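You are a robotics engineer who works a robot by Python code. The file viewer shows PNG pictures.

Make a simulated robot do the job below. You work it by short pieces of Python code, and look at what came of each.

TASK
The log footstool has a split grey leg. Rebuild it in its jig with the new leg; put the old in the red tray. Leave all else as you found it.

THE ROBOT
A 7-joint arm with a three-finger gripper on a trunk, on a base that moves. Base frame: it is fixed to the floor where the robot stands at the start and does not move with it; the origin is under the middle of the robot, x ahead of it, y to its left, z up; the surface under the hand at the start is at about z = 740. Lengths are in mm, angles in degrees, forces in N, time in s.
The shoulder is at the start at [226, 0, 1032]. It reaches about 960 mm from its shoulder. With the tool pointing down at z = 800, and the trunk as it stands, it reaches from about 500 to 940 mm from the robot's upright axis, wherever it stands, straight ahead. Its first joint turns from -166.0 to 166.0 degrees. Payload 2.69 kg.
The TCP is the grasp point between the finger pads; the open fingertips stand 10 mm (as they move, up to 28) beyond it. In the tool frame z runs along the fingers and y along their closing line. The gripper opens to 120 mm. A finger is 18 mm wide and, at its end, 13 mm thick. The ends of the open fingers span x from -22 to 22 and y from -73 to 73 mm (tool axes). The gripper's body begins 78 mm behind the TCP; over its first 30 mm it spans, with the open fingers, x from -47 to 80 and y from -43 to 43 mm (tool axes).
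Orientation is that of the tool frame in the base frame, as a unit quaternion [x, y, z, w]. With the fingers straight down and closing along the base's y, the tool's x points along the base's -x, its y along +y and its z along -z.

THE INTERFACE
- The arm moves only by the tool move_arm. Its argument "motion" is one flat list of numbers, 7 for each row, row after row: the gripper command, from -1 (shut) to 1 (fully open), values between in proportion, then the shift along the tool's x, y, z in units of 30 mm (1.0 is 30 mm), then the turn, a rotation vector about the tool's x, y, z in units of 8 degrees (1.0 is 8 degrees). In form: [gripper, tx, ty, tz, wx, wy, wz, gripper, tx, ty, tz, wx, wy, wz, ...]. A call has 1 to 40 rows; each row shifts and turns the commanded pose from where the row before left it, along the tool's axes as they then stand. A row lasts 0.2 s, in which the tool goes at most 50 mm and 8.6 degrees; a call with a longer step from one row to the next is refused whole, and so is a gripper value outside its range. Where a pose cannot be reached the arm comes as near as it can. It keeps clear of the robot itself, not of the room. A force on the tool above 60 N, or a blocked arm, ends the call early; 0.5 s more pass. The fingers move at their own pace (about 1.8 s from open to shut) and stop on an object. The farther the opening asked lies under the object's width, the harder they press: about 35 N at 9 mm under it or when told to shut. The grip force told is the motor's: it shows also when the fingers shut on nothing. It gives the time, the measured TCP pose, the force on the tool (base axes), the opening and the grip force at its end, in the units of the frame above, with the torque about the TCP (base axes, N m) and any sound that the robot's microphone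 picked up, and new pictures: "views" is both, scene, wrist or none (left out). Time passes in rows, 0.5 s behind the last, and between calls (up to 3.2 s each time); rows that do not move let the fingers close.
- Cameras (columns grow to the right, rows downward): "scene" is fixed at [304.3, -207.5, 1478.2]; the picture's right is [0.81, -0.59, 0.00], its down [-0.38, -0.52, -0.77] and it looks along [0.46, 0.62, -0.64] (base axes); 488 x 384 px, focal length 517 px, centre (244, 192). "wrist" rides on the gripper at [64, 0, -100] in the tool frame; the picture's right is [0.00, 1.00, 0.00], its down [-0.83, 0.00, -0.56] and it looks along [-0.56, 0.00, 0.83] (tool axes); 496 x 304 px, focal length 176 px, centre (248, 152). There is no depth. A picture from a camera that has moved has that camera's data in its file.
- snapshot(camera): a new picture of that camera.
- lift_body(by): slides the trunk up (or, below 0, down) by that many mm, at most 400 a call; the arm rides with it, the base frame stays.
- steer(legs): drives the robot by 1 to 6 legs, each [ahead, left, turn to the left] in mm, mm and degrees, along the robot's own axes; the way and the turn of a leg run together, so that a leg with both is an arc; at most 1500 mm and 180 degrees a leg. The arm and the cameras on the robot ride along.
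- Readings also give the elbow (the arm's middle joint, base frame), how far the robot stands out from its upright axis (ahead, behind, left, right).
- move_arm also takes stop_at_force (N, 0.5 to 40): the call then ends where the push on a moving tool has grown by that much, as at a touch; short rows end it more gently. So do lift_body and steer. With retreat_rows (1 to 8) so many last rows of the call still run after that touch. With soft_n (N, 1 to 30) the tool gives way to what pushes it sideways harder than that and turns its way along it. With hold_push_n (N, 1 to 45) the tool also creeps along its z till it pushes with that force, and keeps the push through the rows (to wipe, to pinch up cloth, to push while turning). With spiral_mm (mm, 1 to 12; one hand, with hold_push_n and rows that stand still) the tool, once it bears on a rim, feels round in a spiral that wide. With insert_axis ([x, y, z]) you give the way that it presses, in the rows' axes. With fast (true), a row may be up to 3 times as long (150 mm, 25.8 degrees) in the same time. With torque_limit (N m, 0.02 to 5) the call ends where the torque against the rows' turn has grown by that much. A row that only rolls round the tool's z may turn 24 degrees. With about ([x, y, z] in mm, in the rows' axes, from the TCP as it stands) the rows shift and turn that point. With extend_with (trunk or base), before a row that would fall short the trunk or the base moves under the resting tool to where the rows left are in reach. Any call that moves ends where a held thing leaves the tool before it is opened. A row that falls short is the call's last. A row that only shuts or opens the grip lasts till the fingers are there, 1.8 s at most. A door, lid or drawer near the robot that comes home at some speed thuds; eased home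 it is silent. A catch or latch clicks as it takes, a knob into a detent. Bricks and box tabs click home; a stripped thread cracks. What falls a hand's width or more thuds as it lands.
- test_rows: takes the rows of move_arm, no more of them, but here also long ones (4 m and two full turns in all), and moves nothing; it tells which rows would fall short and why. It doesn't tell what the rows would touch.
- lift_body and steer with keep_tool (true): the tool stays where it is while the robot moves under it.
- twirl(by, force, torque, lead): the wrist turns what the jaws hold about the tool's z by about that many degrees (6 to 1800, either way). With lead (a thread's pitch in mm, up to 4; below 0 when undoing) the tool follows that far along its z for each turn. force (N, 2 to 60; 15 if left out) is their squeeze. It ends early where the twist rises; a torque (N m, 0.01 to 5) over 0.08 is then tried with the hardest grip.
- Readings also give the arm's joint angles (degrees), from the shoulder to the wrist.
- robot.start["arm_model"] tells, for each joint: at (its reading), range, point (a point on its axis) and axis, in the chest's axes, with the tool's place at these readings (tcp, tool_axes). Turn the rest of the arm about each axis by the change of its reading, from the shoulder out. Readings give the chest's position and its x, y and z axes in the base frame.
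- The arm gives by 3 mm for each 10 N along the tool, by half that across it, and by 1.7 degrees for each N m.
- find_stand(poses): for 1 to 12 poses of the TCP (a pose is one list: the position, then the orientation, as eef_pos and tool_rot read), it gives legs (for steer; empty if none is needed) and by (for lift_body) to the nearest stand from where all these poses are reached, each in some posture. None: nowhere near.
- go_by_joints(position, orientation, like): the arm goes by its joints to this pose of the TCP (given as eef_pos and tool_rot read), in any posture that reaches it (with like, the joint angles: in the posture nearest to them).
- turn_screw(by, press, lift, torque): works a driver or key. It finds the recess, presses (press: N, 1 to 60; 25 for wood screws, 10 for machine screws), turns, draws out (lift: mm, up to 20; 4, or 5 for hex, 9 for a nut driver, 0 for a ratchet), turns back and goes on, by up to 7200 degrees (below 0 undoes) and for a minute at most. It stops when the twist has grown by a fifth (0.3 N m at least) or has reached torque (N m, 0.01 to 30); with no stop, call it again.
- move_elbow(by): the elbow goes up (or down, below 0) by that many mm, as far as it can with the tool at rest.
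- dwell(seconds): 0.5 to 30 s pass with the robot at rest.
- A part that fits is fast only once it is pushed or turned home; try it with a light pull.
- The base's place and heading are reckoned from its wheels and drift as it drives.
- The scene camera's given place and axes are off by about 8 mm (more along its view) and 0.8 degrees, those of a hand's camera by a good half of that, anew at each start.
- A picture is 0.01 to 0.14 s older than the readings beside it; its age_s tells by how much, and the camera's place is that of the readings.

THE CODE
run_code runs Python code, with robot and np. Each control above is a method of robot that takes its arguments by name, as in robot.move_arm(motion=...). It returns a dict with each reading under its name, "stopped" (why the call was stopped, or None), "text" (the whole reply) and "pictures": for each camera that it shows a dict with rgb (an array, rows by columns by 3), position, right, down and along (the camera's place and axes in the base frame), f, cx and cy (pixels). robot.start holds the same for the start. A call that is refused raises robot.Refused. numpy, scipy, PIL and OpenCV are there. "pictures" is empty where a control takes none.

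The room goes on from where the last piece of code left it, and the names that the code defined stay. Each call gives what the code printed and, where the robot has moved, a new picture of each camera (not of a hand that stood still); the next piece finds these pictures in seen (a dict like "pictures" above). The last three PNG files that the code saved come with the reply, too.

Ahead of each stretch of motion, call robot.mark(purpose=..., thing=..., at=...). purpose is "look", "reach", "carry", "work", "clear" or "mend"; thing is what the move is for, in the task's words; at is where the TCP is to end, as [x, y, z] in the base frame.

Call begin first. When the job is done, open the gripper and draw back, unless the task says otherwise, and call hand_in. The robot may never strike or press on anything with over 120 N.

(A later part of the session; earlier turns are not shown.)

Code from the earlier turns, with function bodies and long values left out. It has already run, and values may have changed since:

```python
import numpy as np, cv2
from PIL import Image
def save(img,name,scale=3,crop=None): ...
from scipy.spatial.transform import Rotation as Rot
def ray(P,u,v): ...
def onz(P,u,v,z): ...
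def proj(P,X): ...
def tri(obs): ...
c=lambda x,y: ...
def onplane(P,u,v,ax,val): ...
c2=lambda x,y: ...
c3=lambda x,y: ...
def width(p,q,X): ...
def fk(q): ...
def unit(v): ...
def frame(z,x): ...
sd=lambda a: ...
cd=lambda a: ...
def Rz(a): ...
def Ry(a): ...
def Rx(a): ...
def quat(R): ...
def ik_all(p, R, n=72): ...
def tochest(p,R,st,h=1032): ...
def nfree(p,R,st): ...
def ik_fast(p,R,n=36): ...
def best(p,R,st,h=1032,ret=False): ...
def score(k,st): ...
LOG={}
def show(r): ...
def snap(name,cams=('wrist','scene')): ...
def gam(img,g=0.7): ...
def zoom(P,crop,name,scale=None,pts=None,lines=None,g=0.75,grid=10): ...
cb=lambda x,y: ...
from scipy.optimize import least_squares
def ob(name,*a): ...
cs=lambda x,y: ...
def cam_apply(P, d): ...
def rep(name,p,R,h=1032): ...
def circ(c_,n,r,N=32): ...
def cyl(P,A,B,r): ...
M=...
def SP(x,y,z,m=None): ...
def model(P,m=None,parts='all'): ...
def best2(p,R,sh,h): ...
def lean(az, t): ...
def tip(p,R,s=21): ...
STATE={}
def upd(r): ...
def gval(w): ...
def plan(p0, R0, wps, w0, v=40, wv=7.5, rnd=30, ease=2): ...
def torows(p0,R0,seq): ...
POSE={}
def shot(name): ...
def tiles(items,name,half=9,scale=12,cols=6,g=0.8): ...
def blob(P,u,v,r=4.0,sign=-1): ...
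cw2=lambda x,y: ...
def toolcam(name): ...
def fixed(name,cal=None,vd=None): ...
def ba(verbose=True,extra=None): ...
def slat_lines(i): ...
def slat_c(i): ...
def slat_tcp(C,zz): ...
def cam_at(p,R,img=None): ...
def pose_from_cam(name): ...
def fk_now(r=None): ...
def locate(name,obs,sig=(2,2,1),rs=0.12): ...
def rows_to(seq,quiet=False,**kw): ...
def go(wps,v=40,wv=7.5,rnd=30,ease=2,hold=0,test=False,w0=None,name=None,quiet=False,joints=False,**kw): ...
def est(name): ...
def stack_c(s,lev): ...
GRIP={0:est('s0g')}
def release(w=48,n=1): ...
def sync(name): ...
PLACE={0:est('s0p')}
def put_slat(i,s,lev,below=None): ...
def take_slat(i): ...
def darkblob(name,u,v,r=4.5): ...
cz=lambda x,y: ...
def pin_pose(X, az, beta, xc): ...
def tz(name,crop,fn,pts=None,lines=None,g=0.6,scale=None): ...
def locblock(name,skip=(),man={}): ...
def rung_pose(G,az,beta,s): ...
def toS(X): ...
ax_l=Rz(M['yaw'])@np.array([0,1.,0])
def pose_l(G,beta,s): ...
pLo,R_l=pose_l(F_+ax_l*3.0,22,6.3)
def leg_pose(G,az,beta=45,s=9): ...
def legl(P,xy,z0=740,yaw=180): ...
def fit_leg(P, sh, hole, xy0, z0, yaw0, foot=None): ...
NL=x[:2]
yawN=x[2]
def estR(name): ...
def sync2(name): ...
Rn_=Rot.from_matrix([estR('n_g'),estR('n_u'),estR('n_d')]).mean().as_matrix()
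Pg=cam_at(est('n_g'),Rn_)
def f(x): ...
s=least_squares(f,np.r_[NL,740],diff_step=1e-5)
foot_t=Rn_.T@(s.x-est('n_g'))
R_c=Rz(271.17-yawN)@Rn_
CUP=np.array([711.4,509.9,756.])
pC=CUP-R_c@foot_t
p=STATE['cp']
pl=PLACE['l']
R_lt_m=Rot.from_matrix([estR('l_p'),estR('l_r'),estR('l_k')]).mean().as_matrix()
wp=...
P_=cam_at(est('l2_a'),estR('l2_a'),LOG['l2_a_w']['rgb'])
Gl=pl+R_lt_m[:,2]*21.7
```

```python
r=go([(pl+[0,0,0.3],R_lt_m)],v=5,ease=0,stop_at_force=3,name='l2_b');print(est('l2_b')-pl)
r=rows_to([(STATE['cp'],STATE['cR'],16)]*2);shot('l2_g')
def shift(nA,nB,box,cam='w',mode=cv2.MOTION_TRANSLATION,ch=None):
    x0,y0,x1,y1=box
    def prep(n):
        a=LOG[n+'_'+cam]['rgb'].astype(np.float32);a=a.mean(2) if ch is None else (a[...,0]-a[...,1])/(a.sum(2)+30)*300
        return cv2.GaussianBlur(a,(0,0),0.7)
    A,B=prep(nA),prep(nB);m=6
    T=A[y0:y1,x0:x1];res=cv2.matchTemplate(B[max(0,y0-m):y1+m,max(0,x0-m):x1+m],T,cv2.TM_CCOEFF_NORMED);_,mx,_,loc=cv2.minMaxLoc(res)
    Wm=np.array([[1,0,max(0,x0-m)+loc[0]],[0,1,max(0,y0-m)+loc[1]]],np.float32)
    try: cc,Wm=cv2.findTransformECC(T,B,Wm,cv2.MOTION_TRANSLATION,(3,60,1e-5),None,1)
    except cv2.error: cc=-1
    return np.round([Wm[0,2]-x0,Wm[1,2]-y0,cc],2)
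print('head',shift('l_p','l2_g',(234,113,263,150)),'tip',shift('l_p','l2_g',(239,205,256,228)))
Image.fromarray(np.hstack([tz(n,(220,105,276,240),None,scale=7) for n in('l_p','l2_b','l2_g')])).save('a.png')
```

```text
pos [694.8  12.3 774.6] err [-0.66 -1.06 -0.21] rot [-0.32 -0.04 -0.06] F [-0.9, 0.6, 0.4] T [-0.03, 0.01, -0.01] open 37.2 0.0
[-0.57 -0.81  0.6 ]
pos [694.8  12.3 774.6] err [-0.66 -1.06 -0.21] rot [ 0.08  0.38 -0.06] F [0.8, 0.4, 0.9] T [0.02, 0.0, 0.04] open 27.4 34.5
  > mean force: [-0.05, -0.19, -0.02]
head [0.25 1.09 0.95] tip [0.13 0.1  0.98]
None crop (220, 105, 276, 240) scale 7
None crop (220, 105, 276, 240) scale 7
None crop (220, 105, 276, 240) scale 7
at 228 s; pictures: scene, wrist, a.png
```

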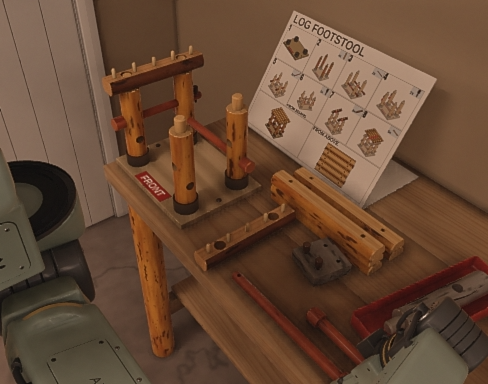

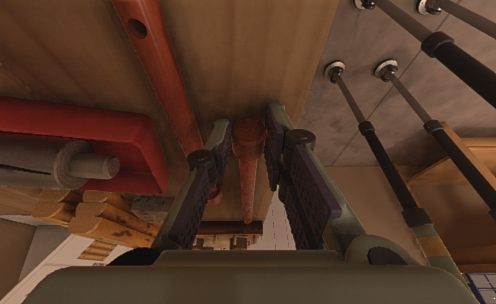

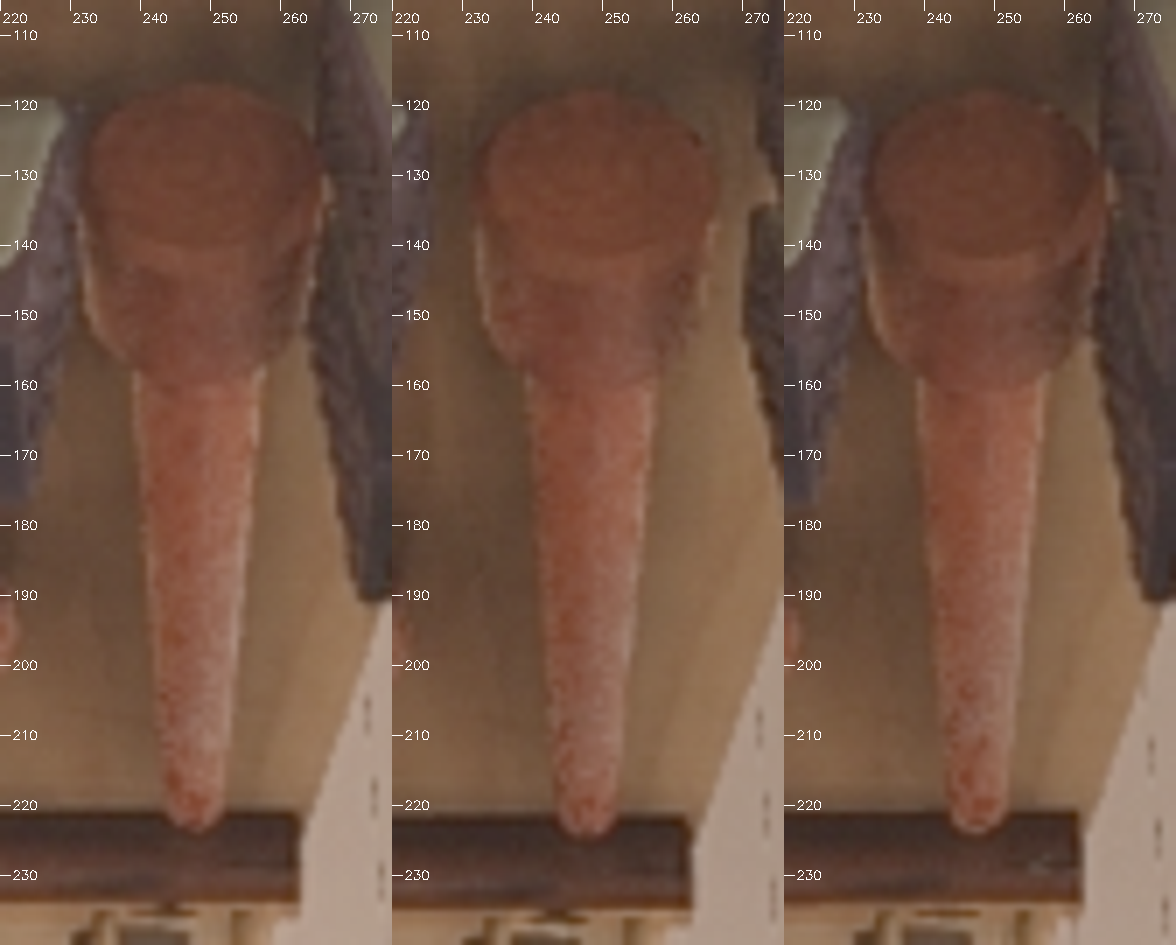

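```python
sync2('l2_g');p=STATE['cp']
p3=est('l_3')+[-1.2,-1,0.6];R3=Rot.from_matrix([estR('l_3'),estR('l_1'),estR('l_g')]).mean().as_matrix()
robot.mark(purpose='carry',thing='lower front rung',at=p3.tolist())
go([(p+[0,0,35],),([703,45,843],R3),(p3-ax_l*30,),(p3,)],v=32,rnd=15,joints=True,name='l2_k',hold=1)
print(est('l2_k')-p3,np.degrees(Rot.from_matrix(estR('l2_k')@R3.T).as_rotvec()))
Image.fromarray(np.hstack([tz(n,(232,200,264,240),None,scale=20) for n in('l_3','l2_k')])).save('a.png')
Image.fromarray(np.hstack([zoom(LOG[n+'_s'],(178,174,210,206),None,scale=20) for n in('l_3','l2_k')])).save('b.png')
```

```text
pos [718.  180.2 845.6] err [-0.64 -1.43  1.29] rot [-0.22  0.03 -0.13] F [0.0, -1.0, -1.1] T [-0.02, -0.02, 0.01] open 27.4 34.7
   q [86.2, 107.5, -93.9, 126.0, -58.4, 64.6, 120.3] elbow [424.5, -98.7, 1138.0] chest z 1031.5
[-0.14 -0.77  1.45] [-0.25 -0.09 -0.01]
None crop (232, 200, 264, 240) scale 20
None crop (232, 200, 264, 240) scale 20
None crop (178, 174, 210, 206) scale 20
None crop (178, 174, 210, 206) scale 20
at 230 s; pictures: scene, wrist, a.png, b.png
```

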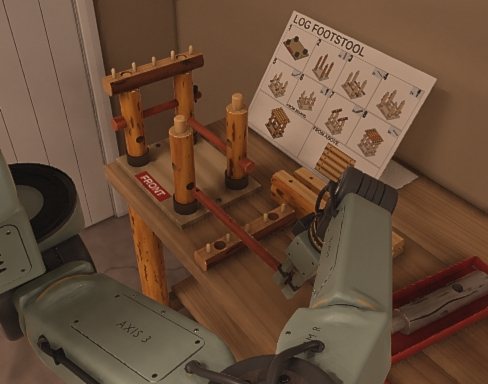

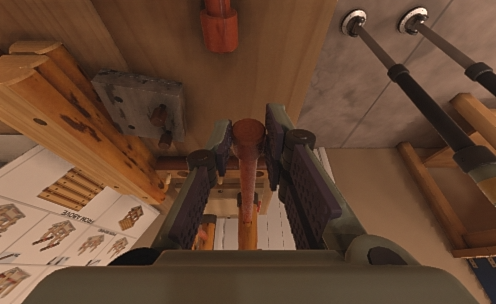

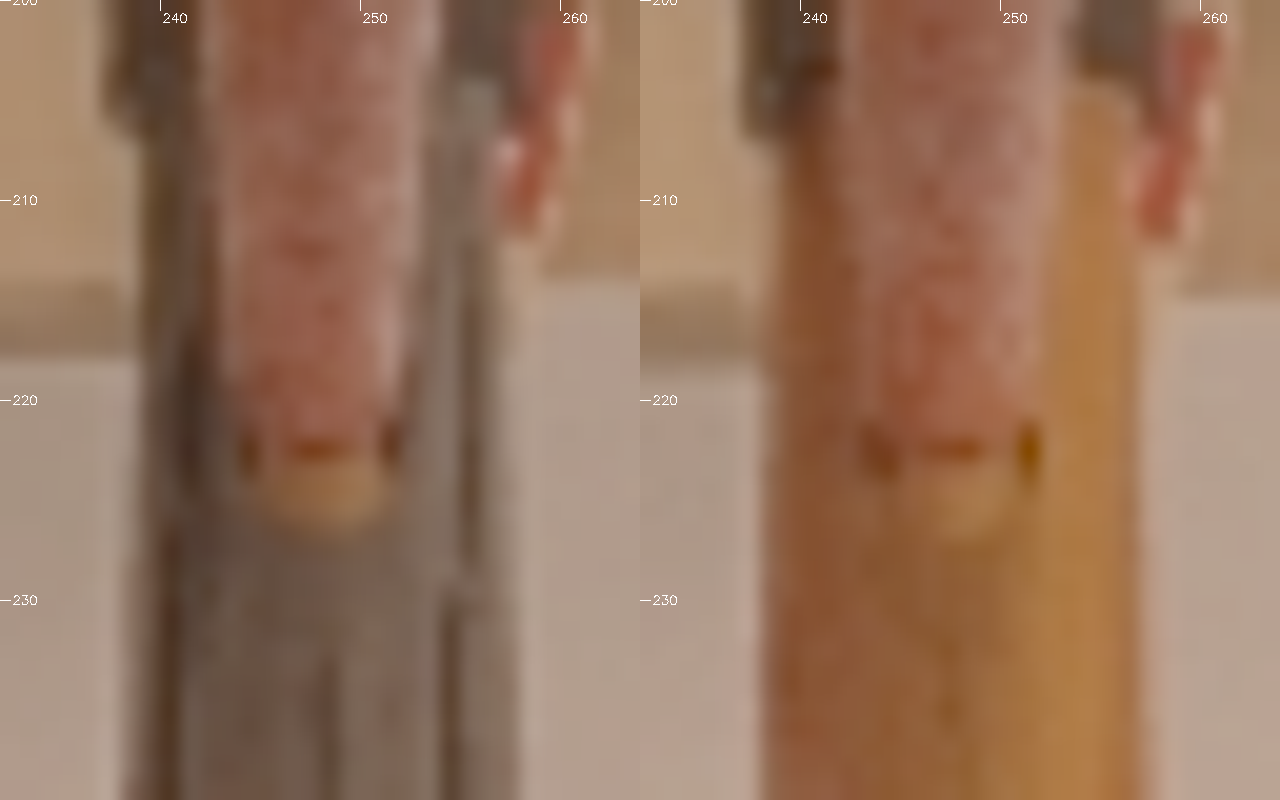

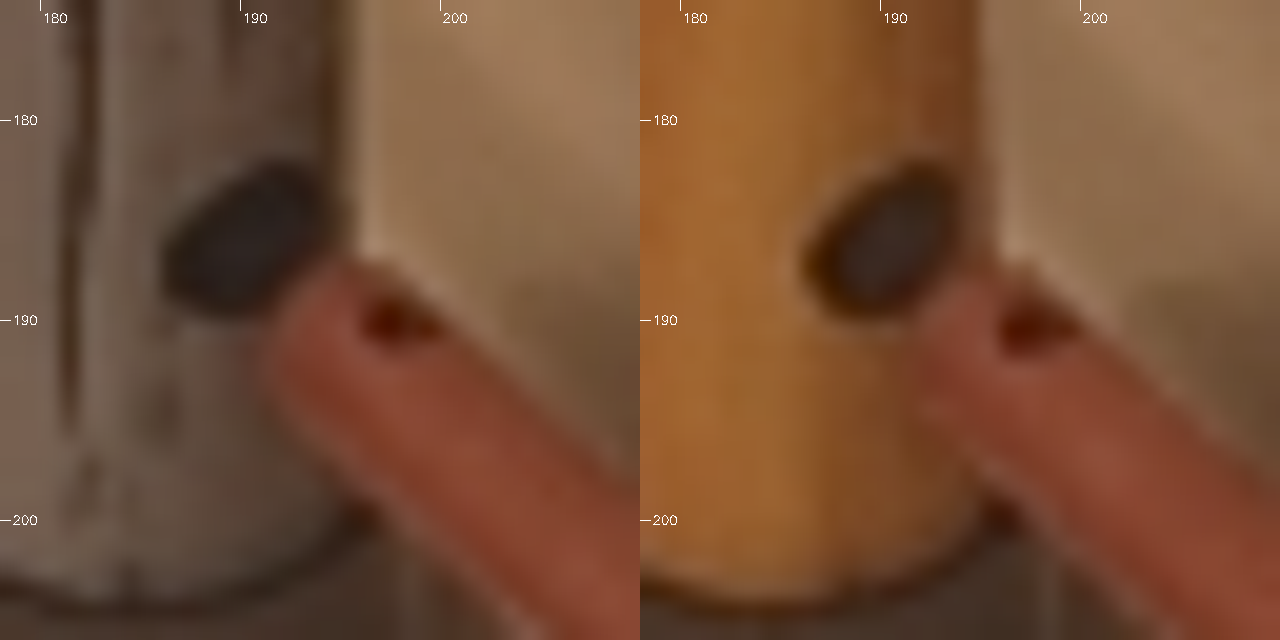

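```python
robot.mark(purpose='work',thing='lower front rung',at=GRIP['l'].tolist())
p0=STATE['cp']+(est('l2_k')-est('l2_k'))
r=go([(p0+ax_l*65+[0,0,-0.4],)],v=4,ease=0,stop_at_force=6,name='l2_1');print(toS(est('l2_1'))-toS(GRIP['l']))
if not r['stopped']:
    sync('l2_1');tgt=GRIP['l']-ax_l*74+[0,0,0.3]
    r=go([(tgt,)],v=5,ease=0,stop_at_force=6,name='l2_2',joints=True);print(toS(est('l2_2'))-toS(GRIP['l']))
    Image.fromarray(np.hstack([zoom(LOG[n+'_s'],(128,128,160,160),None,scale=20) for n in('l_1','l2_2')])).save('b.png')
```

```text
pos [717.3 246.6 842.2] err [-0.01 -0.01 -1.71] rot [-0.14 -0.05 -0.14] F [-0.1, 0.2, -0.5] T [-0.02, 0.01, 0.01] open 27.4 34.6
[   0.59 -214.9    -2.93]
pos [712.8 382.9 845.6] err [-1.06 -4.56  0.43] rot [-0.06 -0.13 -0.16] F [-0.5, -0.5, -1.6] T [-0.21, -0.01, -0.02] open 27.4 34.8
   q [58.0, 110.3, -94.2, 131.8, -67.9, 52.8, 156.1] elbow [573.0, -25.9, 1158.6] chest z 1035.5
[ -0.32 -77.37   1.38]
None crop (128, 128, 160, 160) scale 20
None crop (128, 128, 160, 160) scale 20
at 240 s; pictures: scene, wrist, b.png
```

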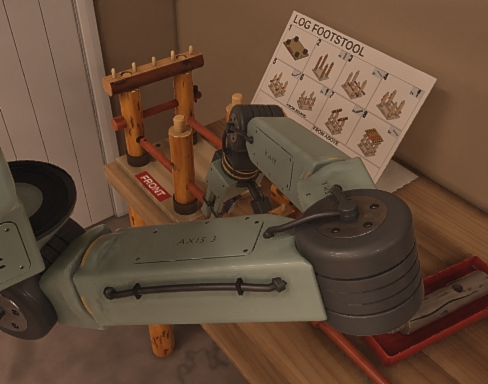

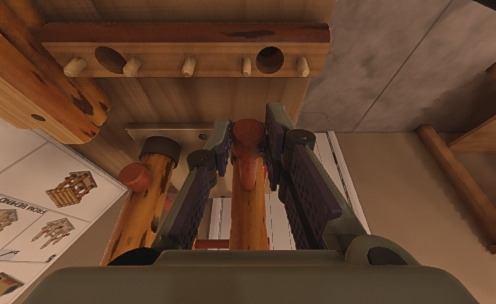

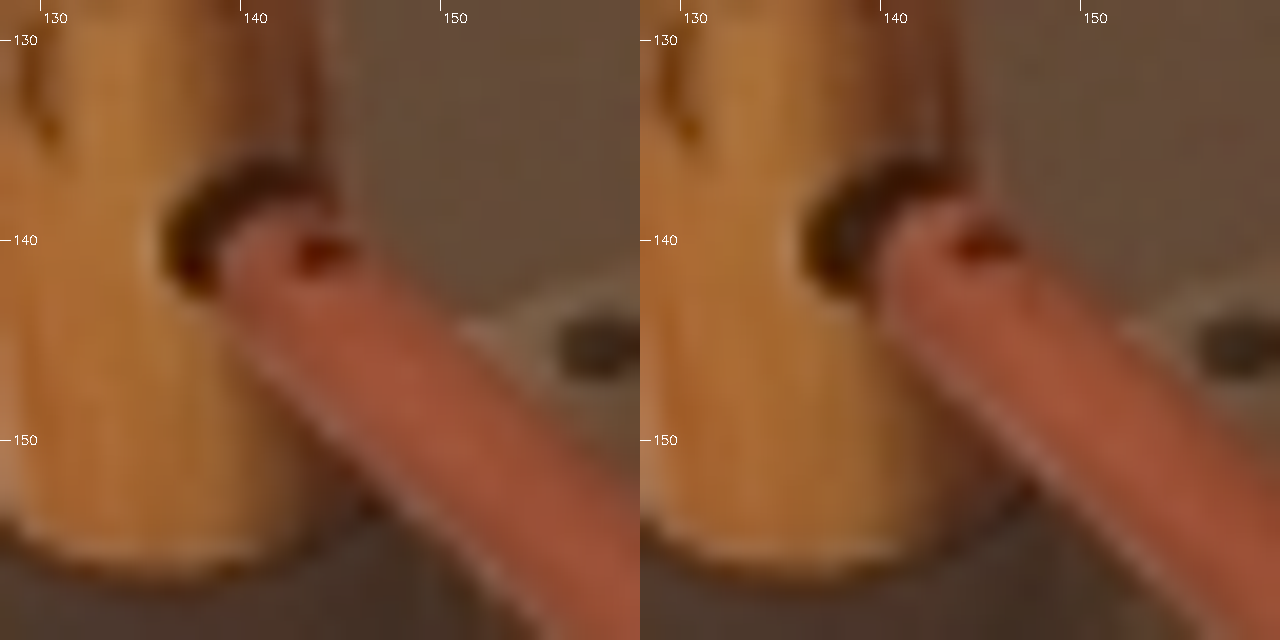

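```python
Sf=fixed('S')
def holeline(xs,ys,z,az,r=9,R_=21.7):
    d=Rz(M['yaw'])@np.array([cd(az),sd(az),0]);e=np.array([-d[1],d[0],0]);t=np.linspace(0,360,25)
    return np.array([SP(xs,ys,z+r*sd(k))+e*r*cd(k)+d*np.sqrt(R_**2-(r*cd(k))**2) for k in t])
ims=[]
for n,dy in(('l_1',-72.7),('l2_2',-76.4)):
    P_=dict(Sf);P_['rgb']=LOG[n+'_s']['rgb']
    L=[holeline(-M['a']-.5,M['b'],823.8,-90)]+cyl(P_,SP(-M['a']-.5,M['b']+41+dy,823.8),SP(-M['a']-.5,0,823.8),8)+[circ(SP(-M['a']-.5,M['b']+31+dy,831.3),[0,0,1],3.5)]
    ims.append(zoom(P_,(128,128,160,160),None,scale=20,lines=L))
Image.fromarray(np.hstack(ims)).save('b.png')
X=SP(-M['a'],60,824)
for d in np.eye(3): print(proj(Sf,X+d)-proj(Sf,X))
```

```text
None crop (128, 128, 160, 160) scale 20
None crop (128, 128, 160, 160) scale 20
[ 0.41 -0.15]
[-0.22 -0.21]
[-0.05 -0.38]
at 240 s; pictures: b.png
```

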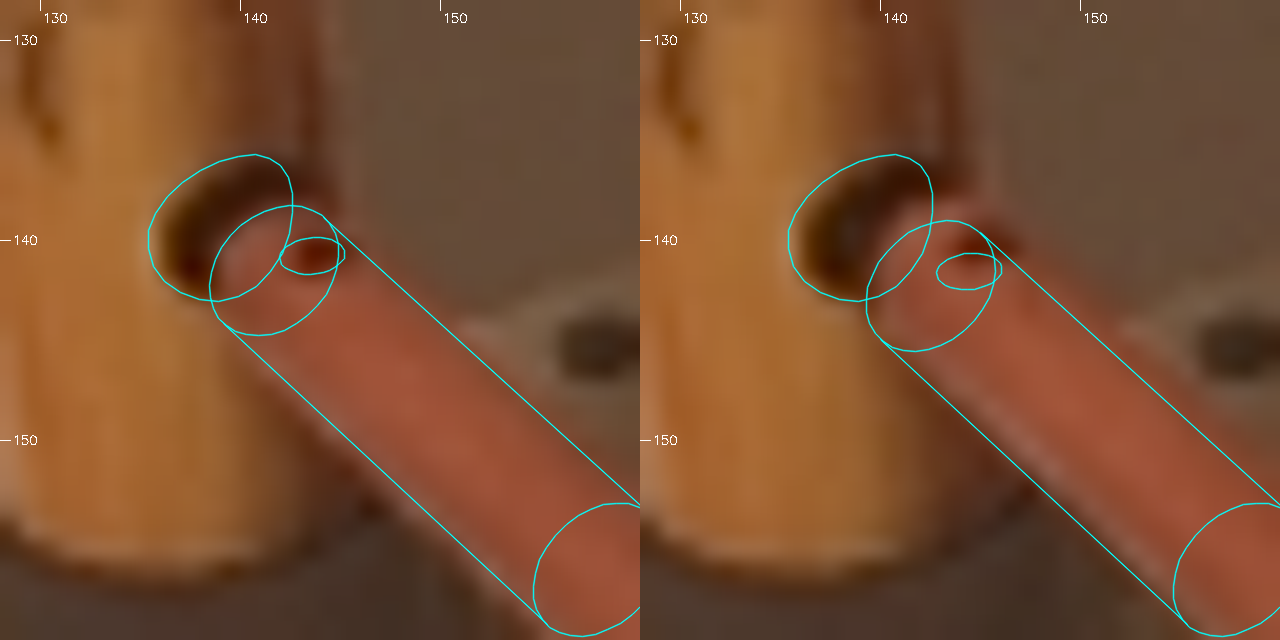

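```python
Rq=Rx(-0.6)@STATE['cR'];p=STATE['cp']+[0.3,0,-0.5]
r=rows_to([(p+ax_l*2,Rq,16),(p+ax_l*4,Rq,16)]+[(p+ax_l*d,Rq,16) for d in np.arange(8,69,4)],stop_at_force=7);shot('l2_3');print(toS(est('l2_3'))-toS(GRIP['l']),r['joint angles'])
zoom(LOG['l2_3_s'],(105,100,215,215),'b.png')
```

```text
pos [712.4 452.2 844.9] err [-0.37 -3.25  0.23] rot [-0.12  0.2  -0.17] F [0.7, 0.2, -0.5] T [-0.08, 0.01, 0.06] open 27.4 34.7
[-0.31 -8.39  0.25] [45.2, 112.4, -95.8, 128.6, -69.6, 50.8, 166.2]
b.png crop (105, 100, 215, 215) scale 8
at 244 s; pictures: scene, wrist, b.png
```

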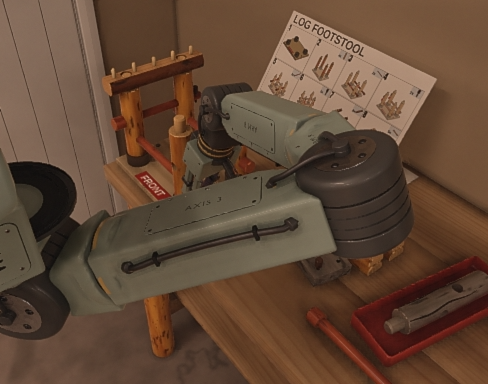

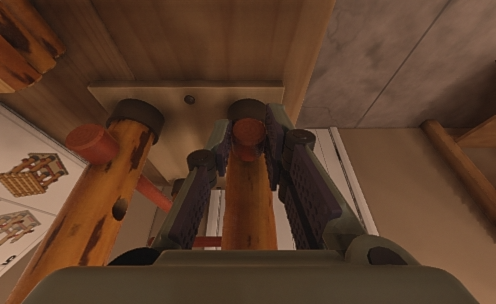

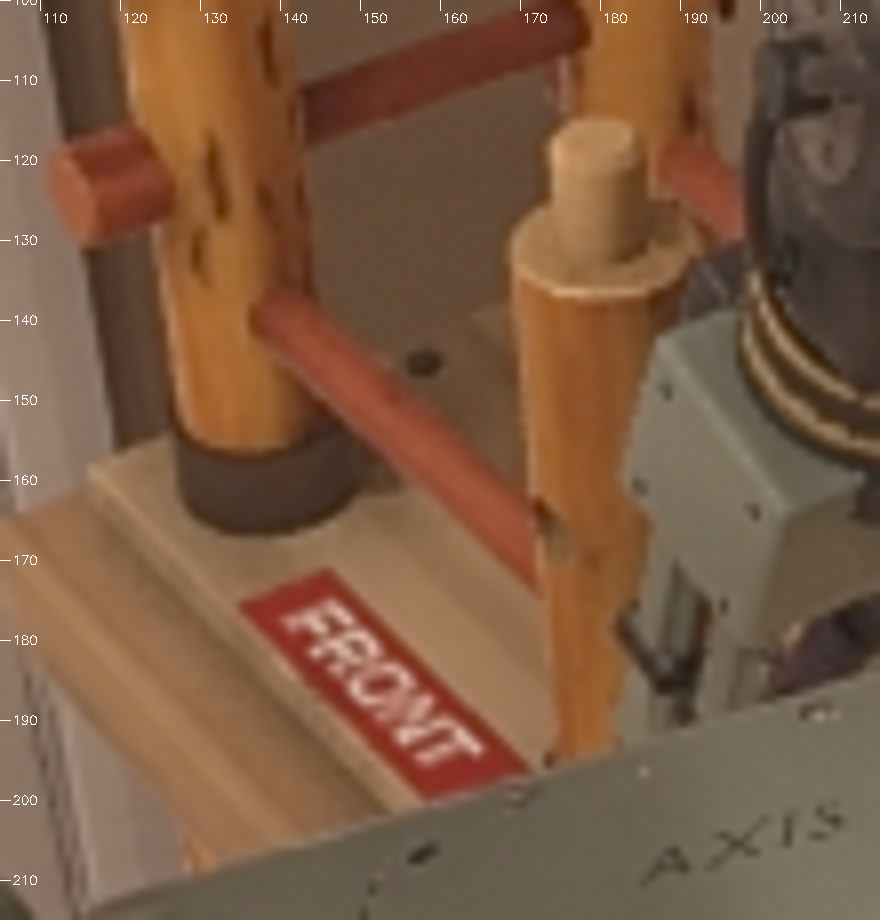

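```python
p=STATE['cp']
r=rows_to([(p+ax_l*d,Rq,16) for d in (2,4,6,7.5,9)],stop_at_force=4);shot('l2_4');print(toS(est('l2_4'))-toS(GRIP['l']))
print('head',shift('l_g','l2_4',(236,120,261,158)),'bg',shift('l_g','l2_4',(60,85,185,190)))
Image.fromarray(np.hstack([tz(n,(205,95,295,215),None,scale=7) for n in('l_g','l2_4')])).save('a.png')
print('leg top',shift('l_r','l2_4',(169,113,186,140),cam='s'),shift('l2_a','l2_4',(169,113,186,140),cam='s'))
```

```text
pos [712.7 459.8 845.8] err [ 0.11 -4.65  1.13] rot [-0.04  0.09 -0.03] F [-1.8, -0.5, 0.1] T [-0.08, -0.01, 0.06] open 27.4 35.3
[ 0.46 -0.94  0.74]
head [-0.09  0.89  0.95] bg [-0.07  0.57  0.99]
None crop (205, 95, 295, 215) scale 7
None crop (205, 95, 295, 215) scale 7
leg top [-0.37 -0.38  0.94] [-0.68 -0.38  0.93]
at 245 s; pictures: scene, wrist, a.png
```

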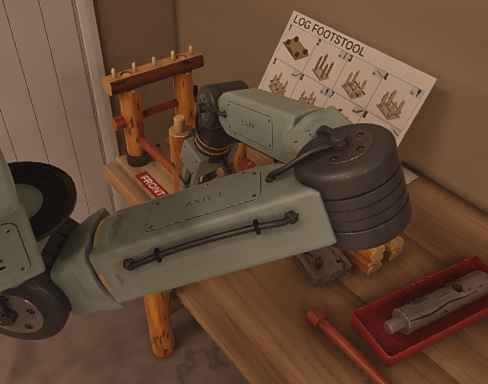

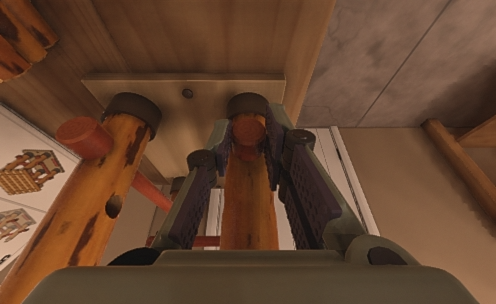

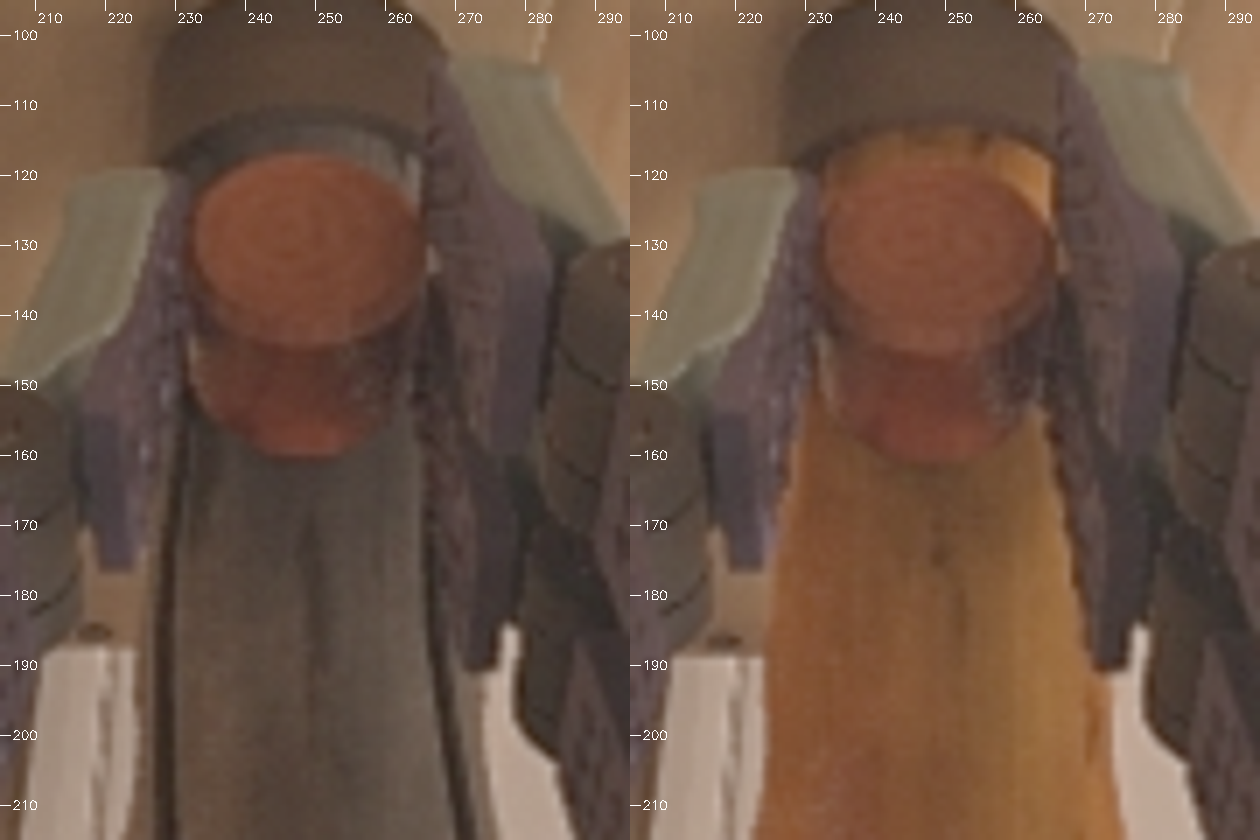

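```python
robot.mark(purpose='clear',thing='lower front rung',at=(est('l2_4')-R_l[:,2]*32).tolist())
release(38,2);shot('l2_r');sync2('l2_r');p=STATE['cp']
RpL_m=Rot.from_matrix([estR(n) for n in('pL_p','pL_r','pL_k')]).mean().as_matrix();pl=PLACE['pL']
robot.mark(purpose='reach',thing='pin of the lower rung',at=pl.tolist())
wp=[(p-R_l[:,2]*32,),([714,420,880],lean(-84,21)),([745,340,890],lean(-45,15)),([780,290,885],lean(20,10),30),([798,290,870],lean(85,15),23),(pl-RpL_m[:,2]*45,RpL_m),(pl-RpL_m[:,2]*15,)]
go(wp,wv=8.3,rnd=15,ease=1,joints=True,name='pL2_a',hold=1);sync2('pL2_a')
print('leg top',shift('l_r','pL2_a',(169,113,186,140),cam='s'))
P_=cam_at(est('pL2_a'),estR('pL2_a'),LOG['pL2_a_w']['rgb'])
Pr=cam_at(est('pL_r'),estR('pL_r'));top=onz(Pr,248.4,148.6,pl[2]-10.5);print(top)
zoom(P_,(220,95,280,165),'a.png',lines=cyl(P_,top,top-[0,0,17],7),g=.55)
```

```text
> mean force: [-0.03, -0.49, -0.09]
pos [804.9 284.2 812.1] err [-1.78  0.04 -0.28] rot [-0.11 -0.05 -0.09] F [0.1, -0.4, 0.6] T [-0.01, -0.01, 0.03] open 22.7 0.1
   q [39.7, 105.2, -101.1, 121.4, -99.7, 94.8, -37.7] elbow [656.0, 48.9, 1122.5] chest z 1033.9
leg top [-0.09 -0.09  0.93]
[817.56 264.58 788.61]
a.png crop (220, 95, 280, 165) scale 14
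at 253 s; pictures: scene, wrist, a.png
```

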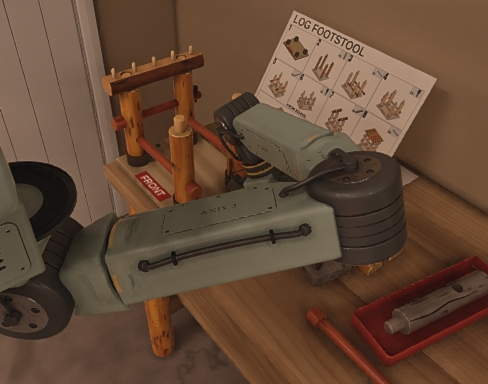

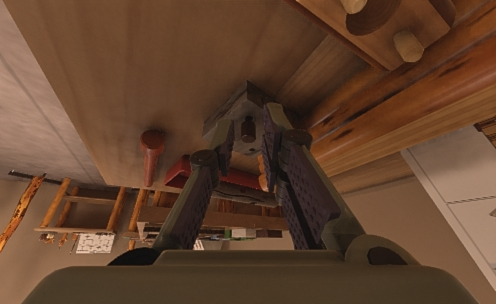

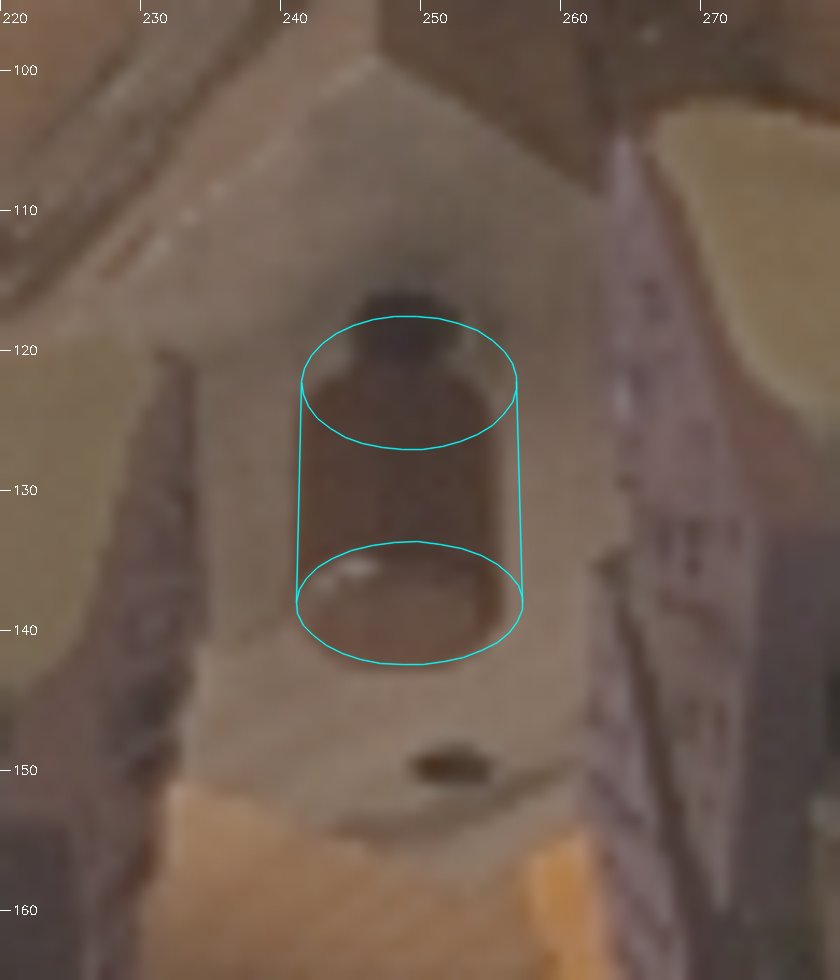

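```python
tgt=STATE['cp']+RpL_m[:,2]*14.3+RpL_m[:,0]*(-0.7)
r=go([(tgt,)],v=4,ease=0,stop_at_force=3,name='pL2_b');print(est('pL2_b')-pl)
r=rows_to([(STATE['cp'],STATE['cR'],3)]*2);shot('pL2_g')
if 11<r['opening']<16:
    robot.mark(purpose='carry',thing='pin of the lower rung',at=GRIP['pL'].tolist())
    r=go([(STATE['cp']+[0,0,22],)],v=5,ease=0,stop_at_force=10,name='pL2_u')
Image.fromarray(np.hstack([tz(n,(232,98,264,158),None,scale=12,g=.55) for n in('pL_k','pL2_g','pL2_u') if n+'_w' in LOG])).save('a.png')
```

```text
pos [809.5 277.5 800.6] err [ 0.59 -1.33  0.46] rot [ 0.08 -0.18 -0.22] F [-0.1, 0.1, -0.4] T [0.02, 0.02, 0.03] open 22.7 0.0
[-0.28  0.29  2.06]
pos [809.5 277.5 800.6] err [ 0.59 -1.33  0.46] rot [ 0.08 -0.18 -0.22] F [0.2, 0.7, -0.7] T [0.0, 0.01, 0.01] open 14.0 33.4
  > mean force: [-0.06, 0.11, 0.0]
pos [810.3 278.1 822.8] err [ 1.39 -0.73  0.66] rot [ 0.08 -0.18 -0.22] F [-0.7, 0.9, -0.4] T [0.0, -0.02, 0.02] open 14.0 33.6
None crop (232, 98, 264, 158) scale 12
None crop (232, 98, 264, 158) scale 12
None crop (232, 98, 264, 158) scale 12
at 256 s; pictures: scene, wrist, a.png
```

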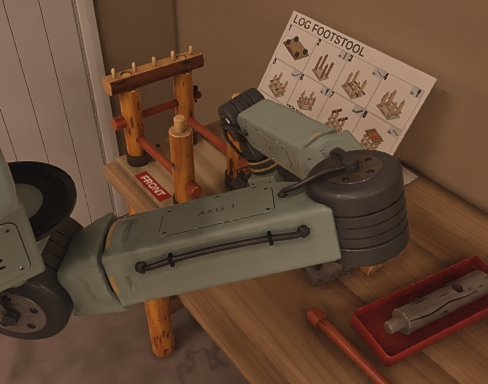

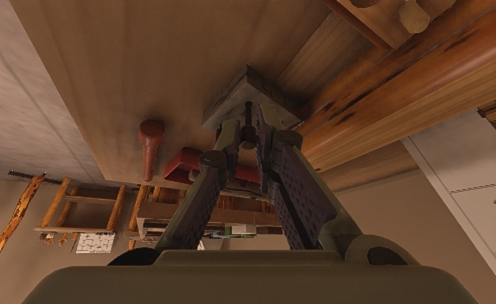

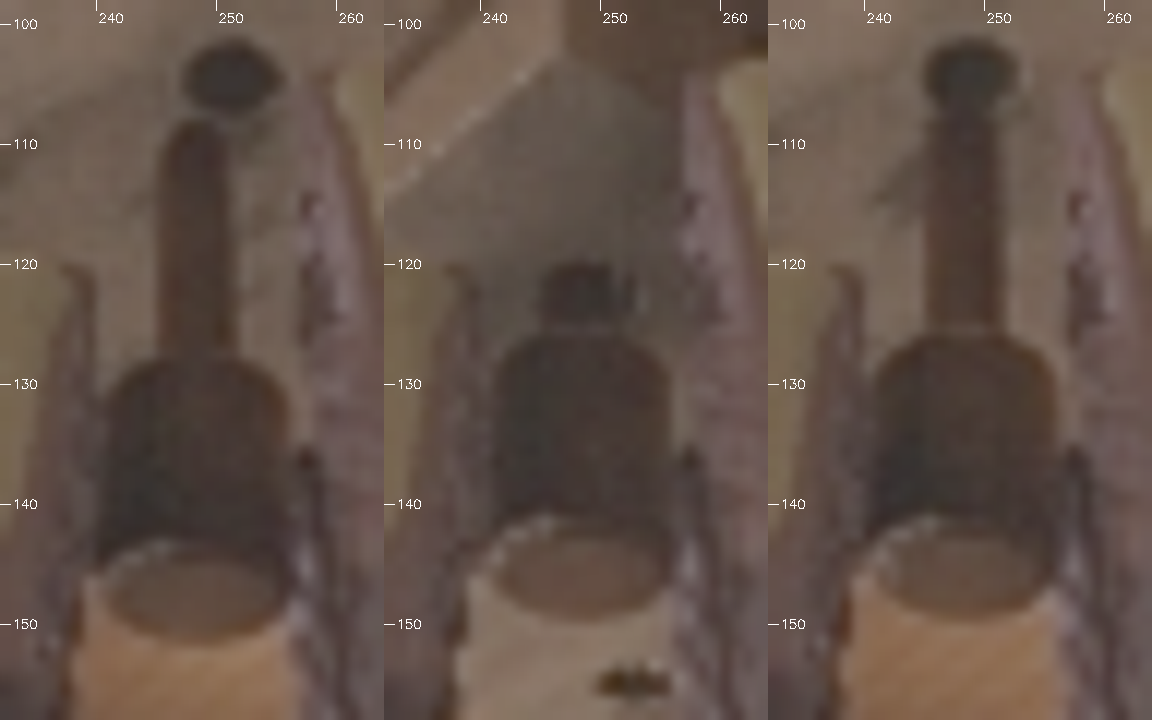

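```python
sync2('pL2_u');p=STATE['cp']
RpL_g=Rot.from_matrix([estR(n) for n in('pL_g','pL_u')]).mean().as_matrix()
ph=GRIP['pL']+[0,0.5,2+30]
wp=[(p+[0,0,35],),([760,320,900],),([585,520,925],RpL_g),([585,745,925],),([640,800,922],),(ph+[-16,26,20],)]
go(wp,rnd=28,quiet=True,name='pL2_w');sync2('pL2_w')
go([(ph+[-3,5,6],RpL_g),(ph,)],v=12,ease=1,rnd=3,joints=True,name='pL2_k',hold=1,stop_at_force=4)
print(est('pL2_k')-GRIP['pL'],est('pL_u')-GRIP['pL'])
Image.fromarray(np.hstack([tz(n,(230,80,268,135),None,scale=14,g=.6) for n in('pL_u','pL2_k')])).save('a.png')
```

```text
pos [695.9 757.9 891.3] err [ 0.09 -0.44 -0.72] rot [0.18 0.03 0.08] F [-0.1, 0.1, 0.0] T [0.0, -0.01, 0.03] open 14.0 33.5
   q [-39.8, 106.2, -110.5, 53.4, -78.5, 107.7, -31.7] elbow [606.5, 491.8, 1123.0] chest z 1033.7
[ 0.56  0.44 31.59] [-0.44  1.09 28.88]
None crop (230, 80, 268, 135) scale 14
None crop (230, 80, 268, 135) scale 14
at 263 s; pictures: scene, wrist, a.png
```

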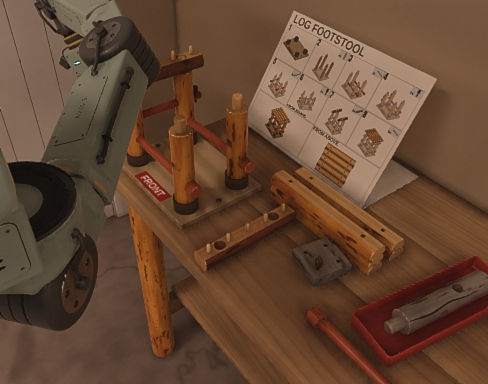

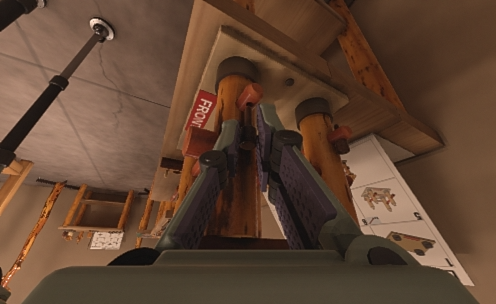

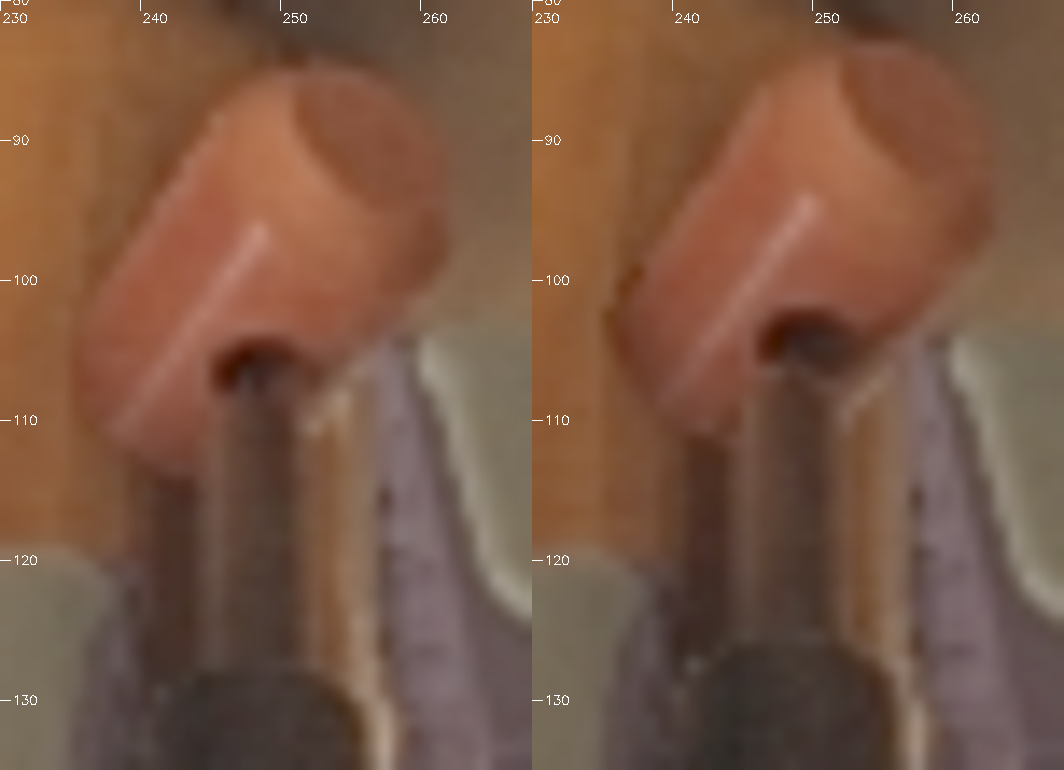

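```python
Rq=STATE['cR'];p=STATE['cp']+Rq[:,1]*0.9
robot.mark(purpose='work',thing='pin of the lower rung',at=GRIP['pL'].tolist())
r=rows_to([(p+[0,0,-z],Rq,3) for z in [1,3]+list(np.arange(5.5,35,2.5))],stop_at_force=9);shot('pL2_p');print(est('pL2_p')-GRIP['pL'])
Image.fromarray(np.hstack([tz(n,(228,95,268,158),None,scale=13,g=.55) for n in('pL_g','pL2_p')])).save('a.png')
```

```text
pos [695.7 759.3 861.2] err [-0.89  0.51  2.18] rot [-0.19 -0.17  0.02] F [-0.3, 0.0, 6.9] T [-0.11, -0.05, -0.01] open 14.0 33.1
[-0.16  1.92  1.33]
None crop (228, 95, 268, 158) scale 13
None crop (228, 95, 268, 158) scale 13
at 266 s; pictures: scene, wrist, a.png
```

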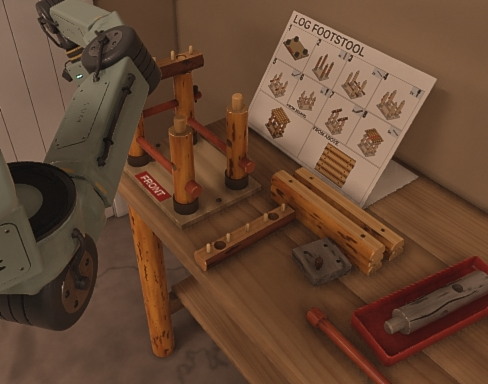

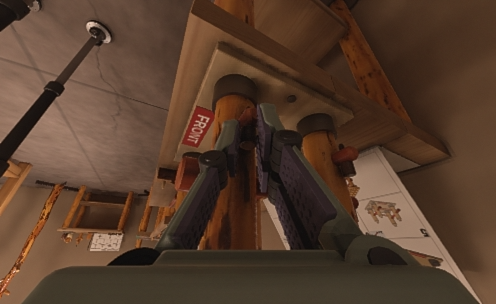

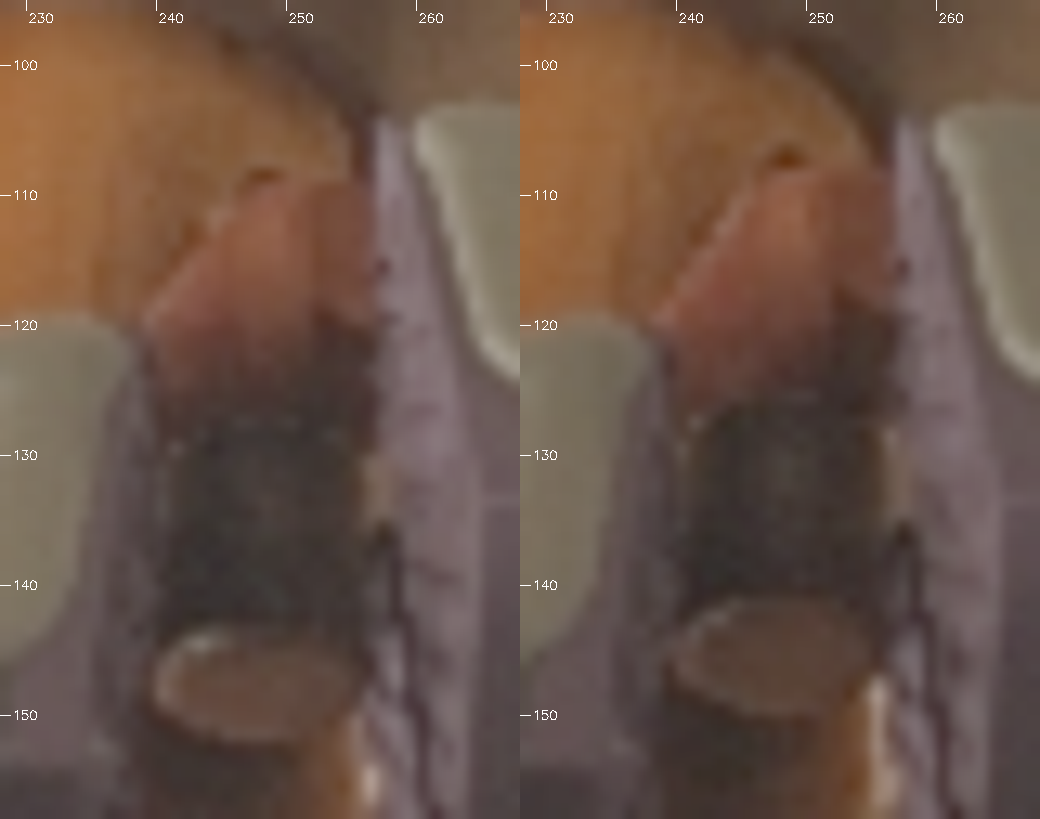

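```python
robot.mark(purpose='clear',thing='pin of the lower rung',at=(est('pL2_p')-RpL_g[:,2]*36).tolist())
p=STATE['cp']+[0,0,1.5];rows_to([(p,STATE['cR'],22)]*2,quiet=True);shot('pL2_r');sync2('pL2_r');p=STATE['cp']
go([(p-RpL_g[:,2]*36,)],v=14,ease=1,name='pL2_c',quiet=True)
Rut_m=Rot.from_matrix([estR(n) for n in('u_p','u_r','u_k','u_up')]).mean().as_matrix();pl=PLACE['u']
robot.mark(purpose='reach',thing='upper right rung',at=pl.tolist())
wp=[([650,800,920],),([590,745,925],),([580,520,925],lean(112,24),30),([720,230,900],lean(95,17),37),(pl-Rut_m[:,2]*20+[0,0,67],Rut_m)]
go(wp,rnd=30,joints=True)
r=upd(robot.lift_body(by=-67));shot('u2_a');sync2('u2_a');print(est('u2_a')-(pl-Rut_m[:,2]*20),r['chest position'])
P_=cam_at(est('u2_a'),estR('u2_a'),LOG['u2_a_w']['rgb'])
Gu=pl+Rut_m[:,2]*21.5;du=-np.array([cd(91),sd(91),0])
zoom(P_,(215,95,285,235),'a.png',lines=cyl(P_,Gu,Gu+du*23,14)+cyl(P_,Gu+du*23,Gu+du*216+[0,0,-6],8),scale=7)
Image.fromarray(np.hstack([tz(n,(215,80,285,150),None,scale=8,g=.6) for n in('pL_a','pL2_c')])).save('b.png')
```

```text
pos [736.9 161.8 857.9] err [-4.61 -1.48 -1.76] rot [ 0.33 -0.11 -0.28] F [0.5, 0.3, 0.0] T [-0.04, -0.01, 0.0] open 36.9 0.0
   q [68.3, 103.3, -87.7, 128.3, -85.9, 96.9, -30.9] elbow [527.3, -67.4, 1117.7] chest z 1032.3
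[-4.1   0.16 -1.56] [261.9, 241.6, 967.7]
a.png crop (215, 95, 285, 235) scale 7
None crop (215, 80, 285, 150) scale 8
None crop (215, 80, 285, 150) scale 8
at 274 s; pictures: scene, wrist, a.png, b.png
```

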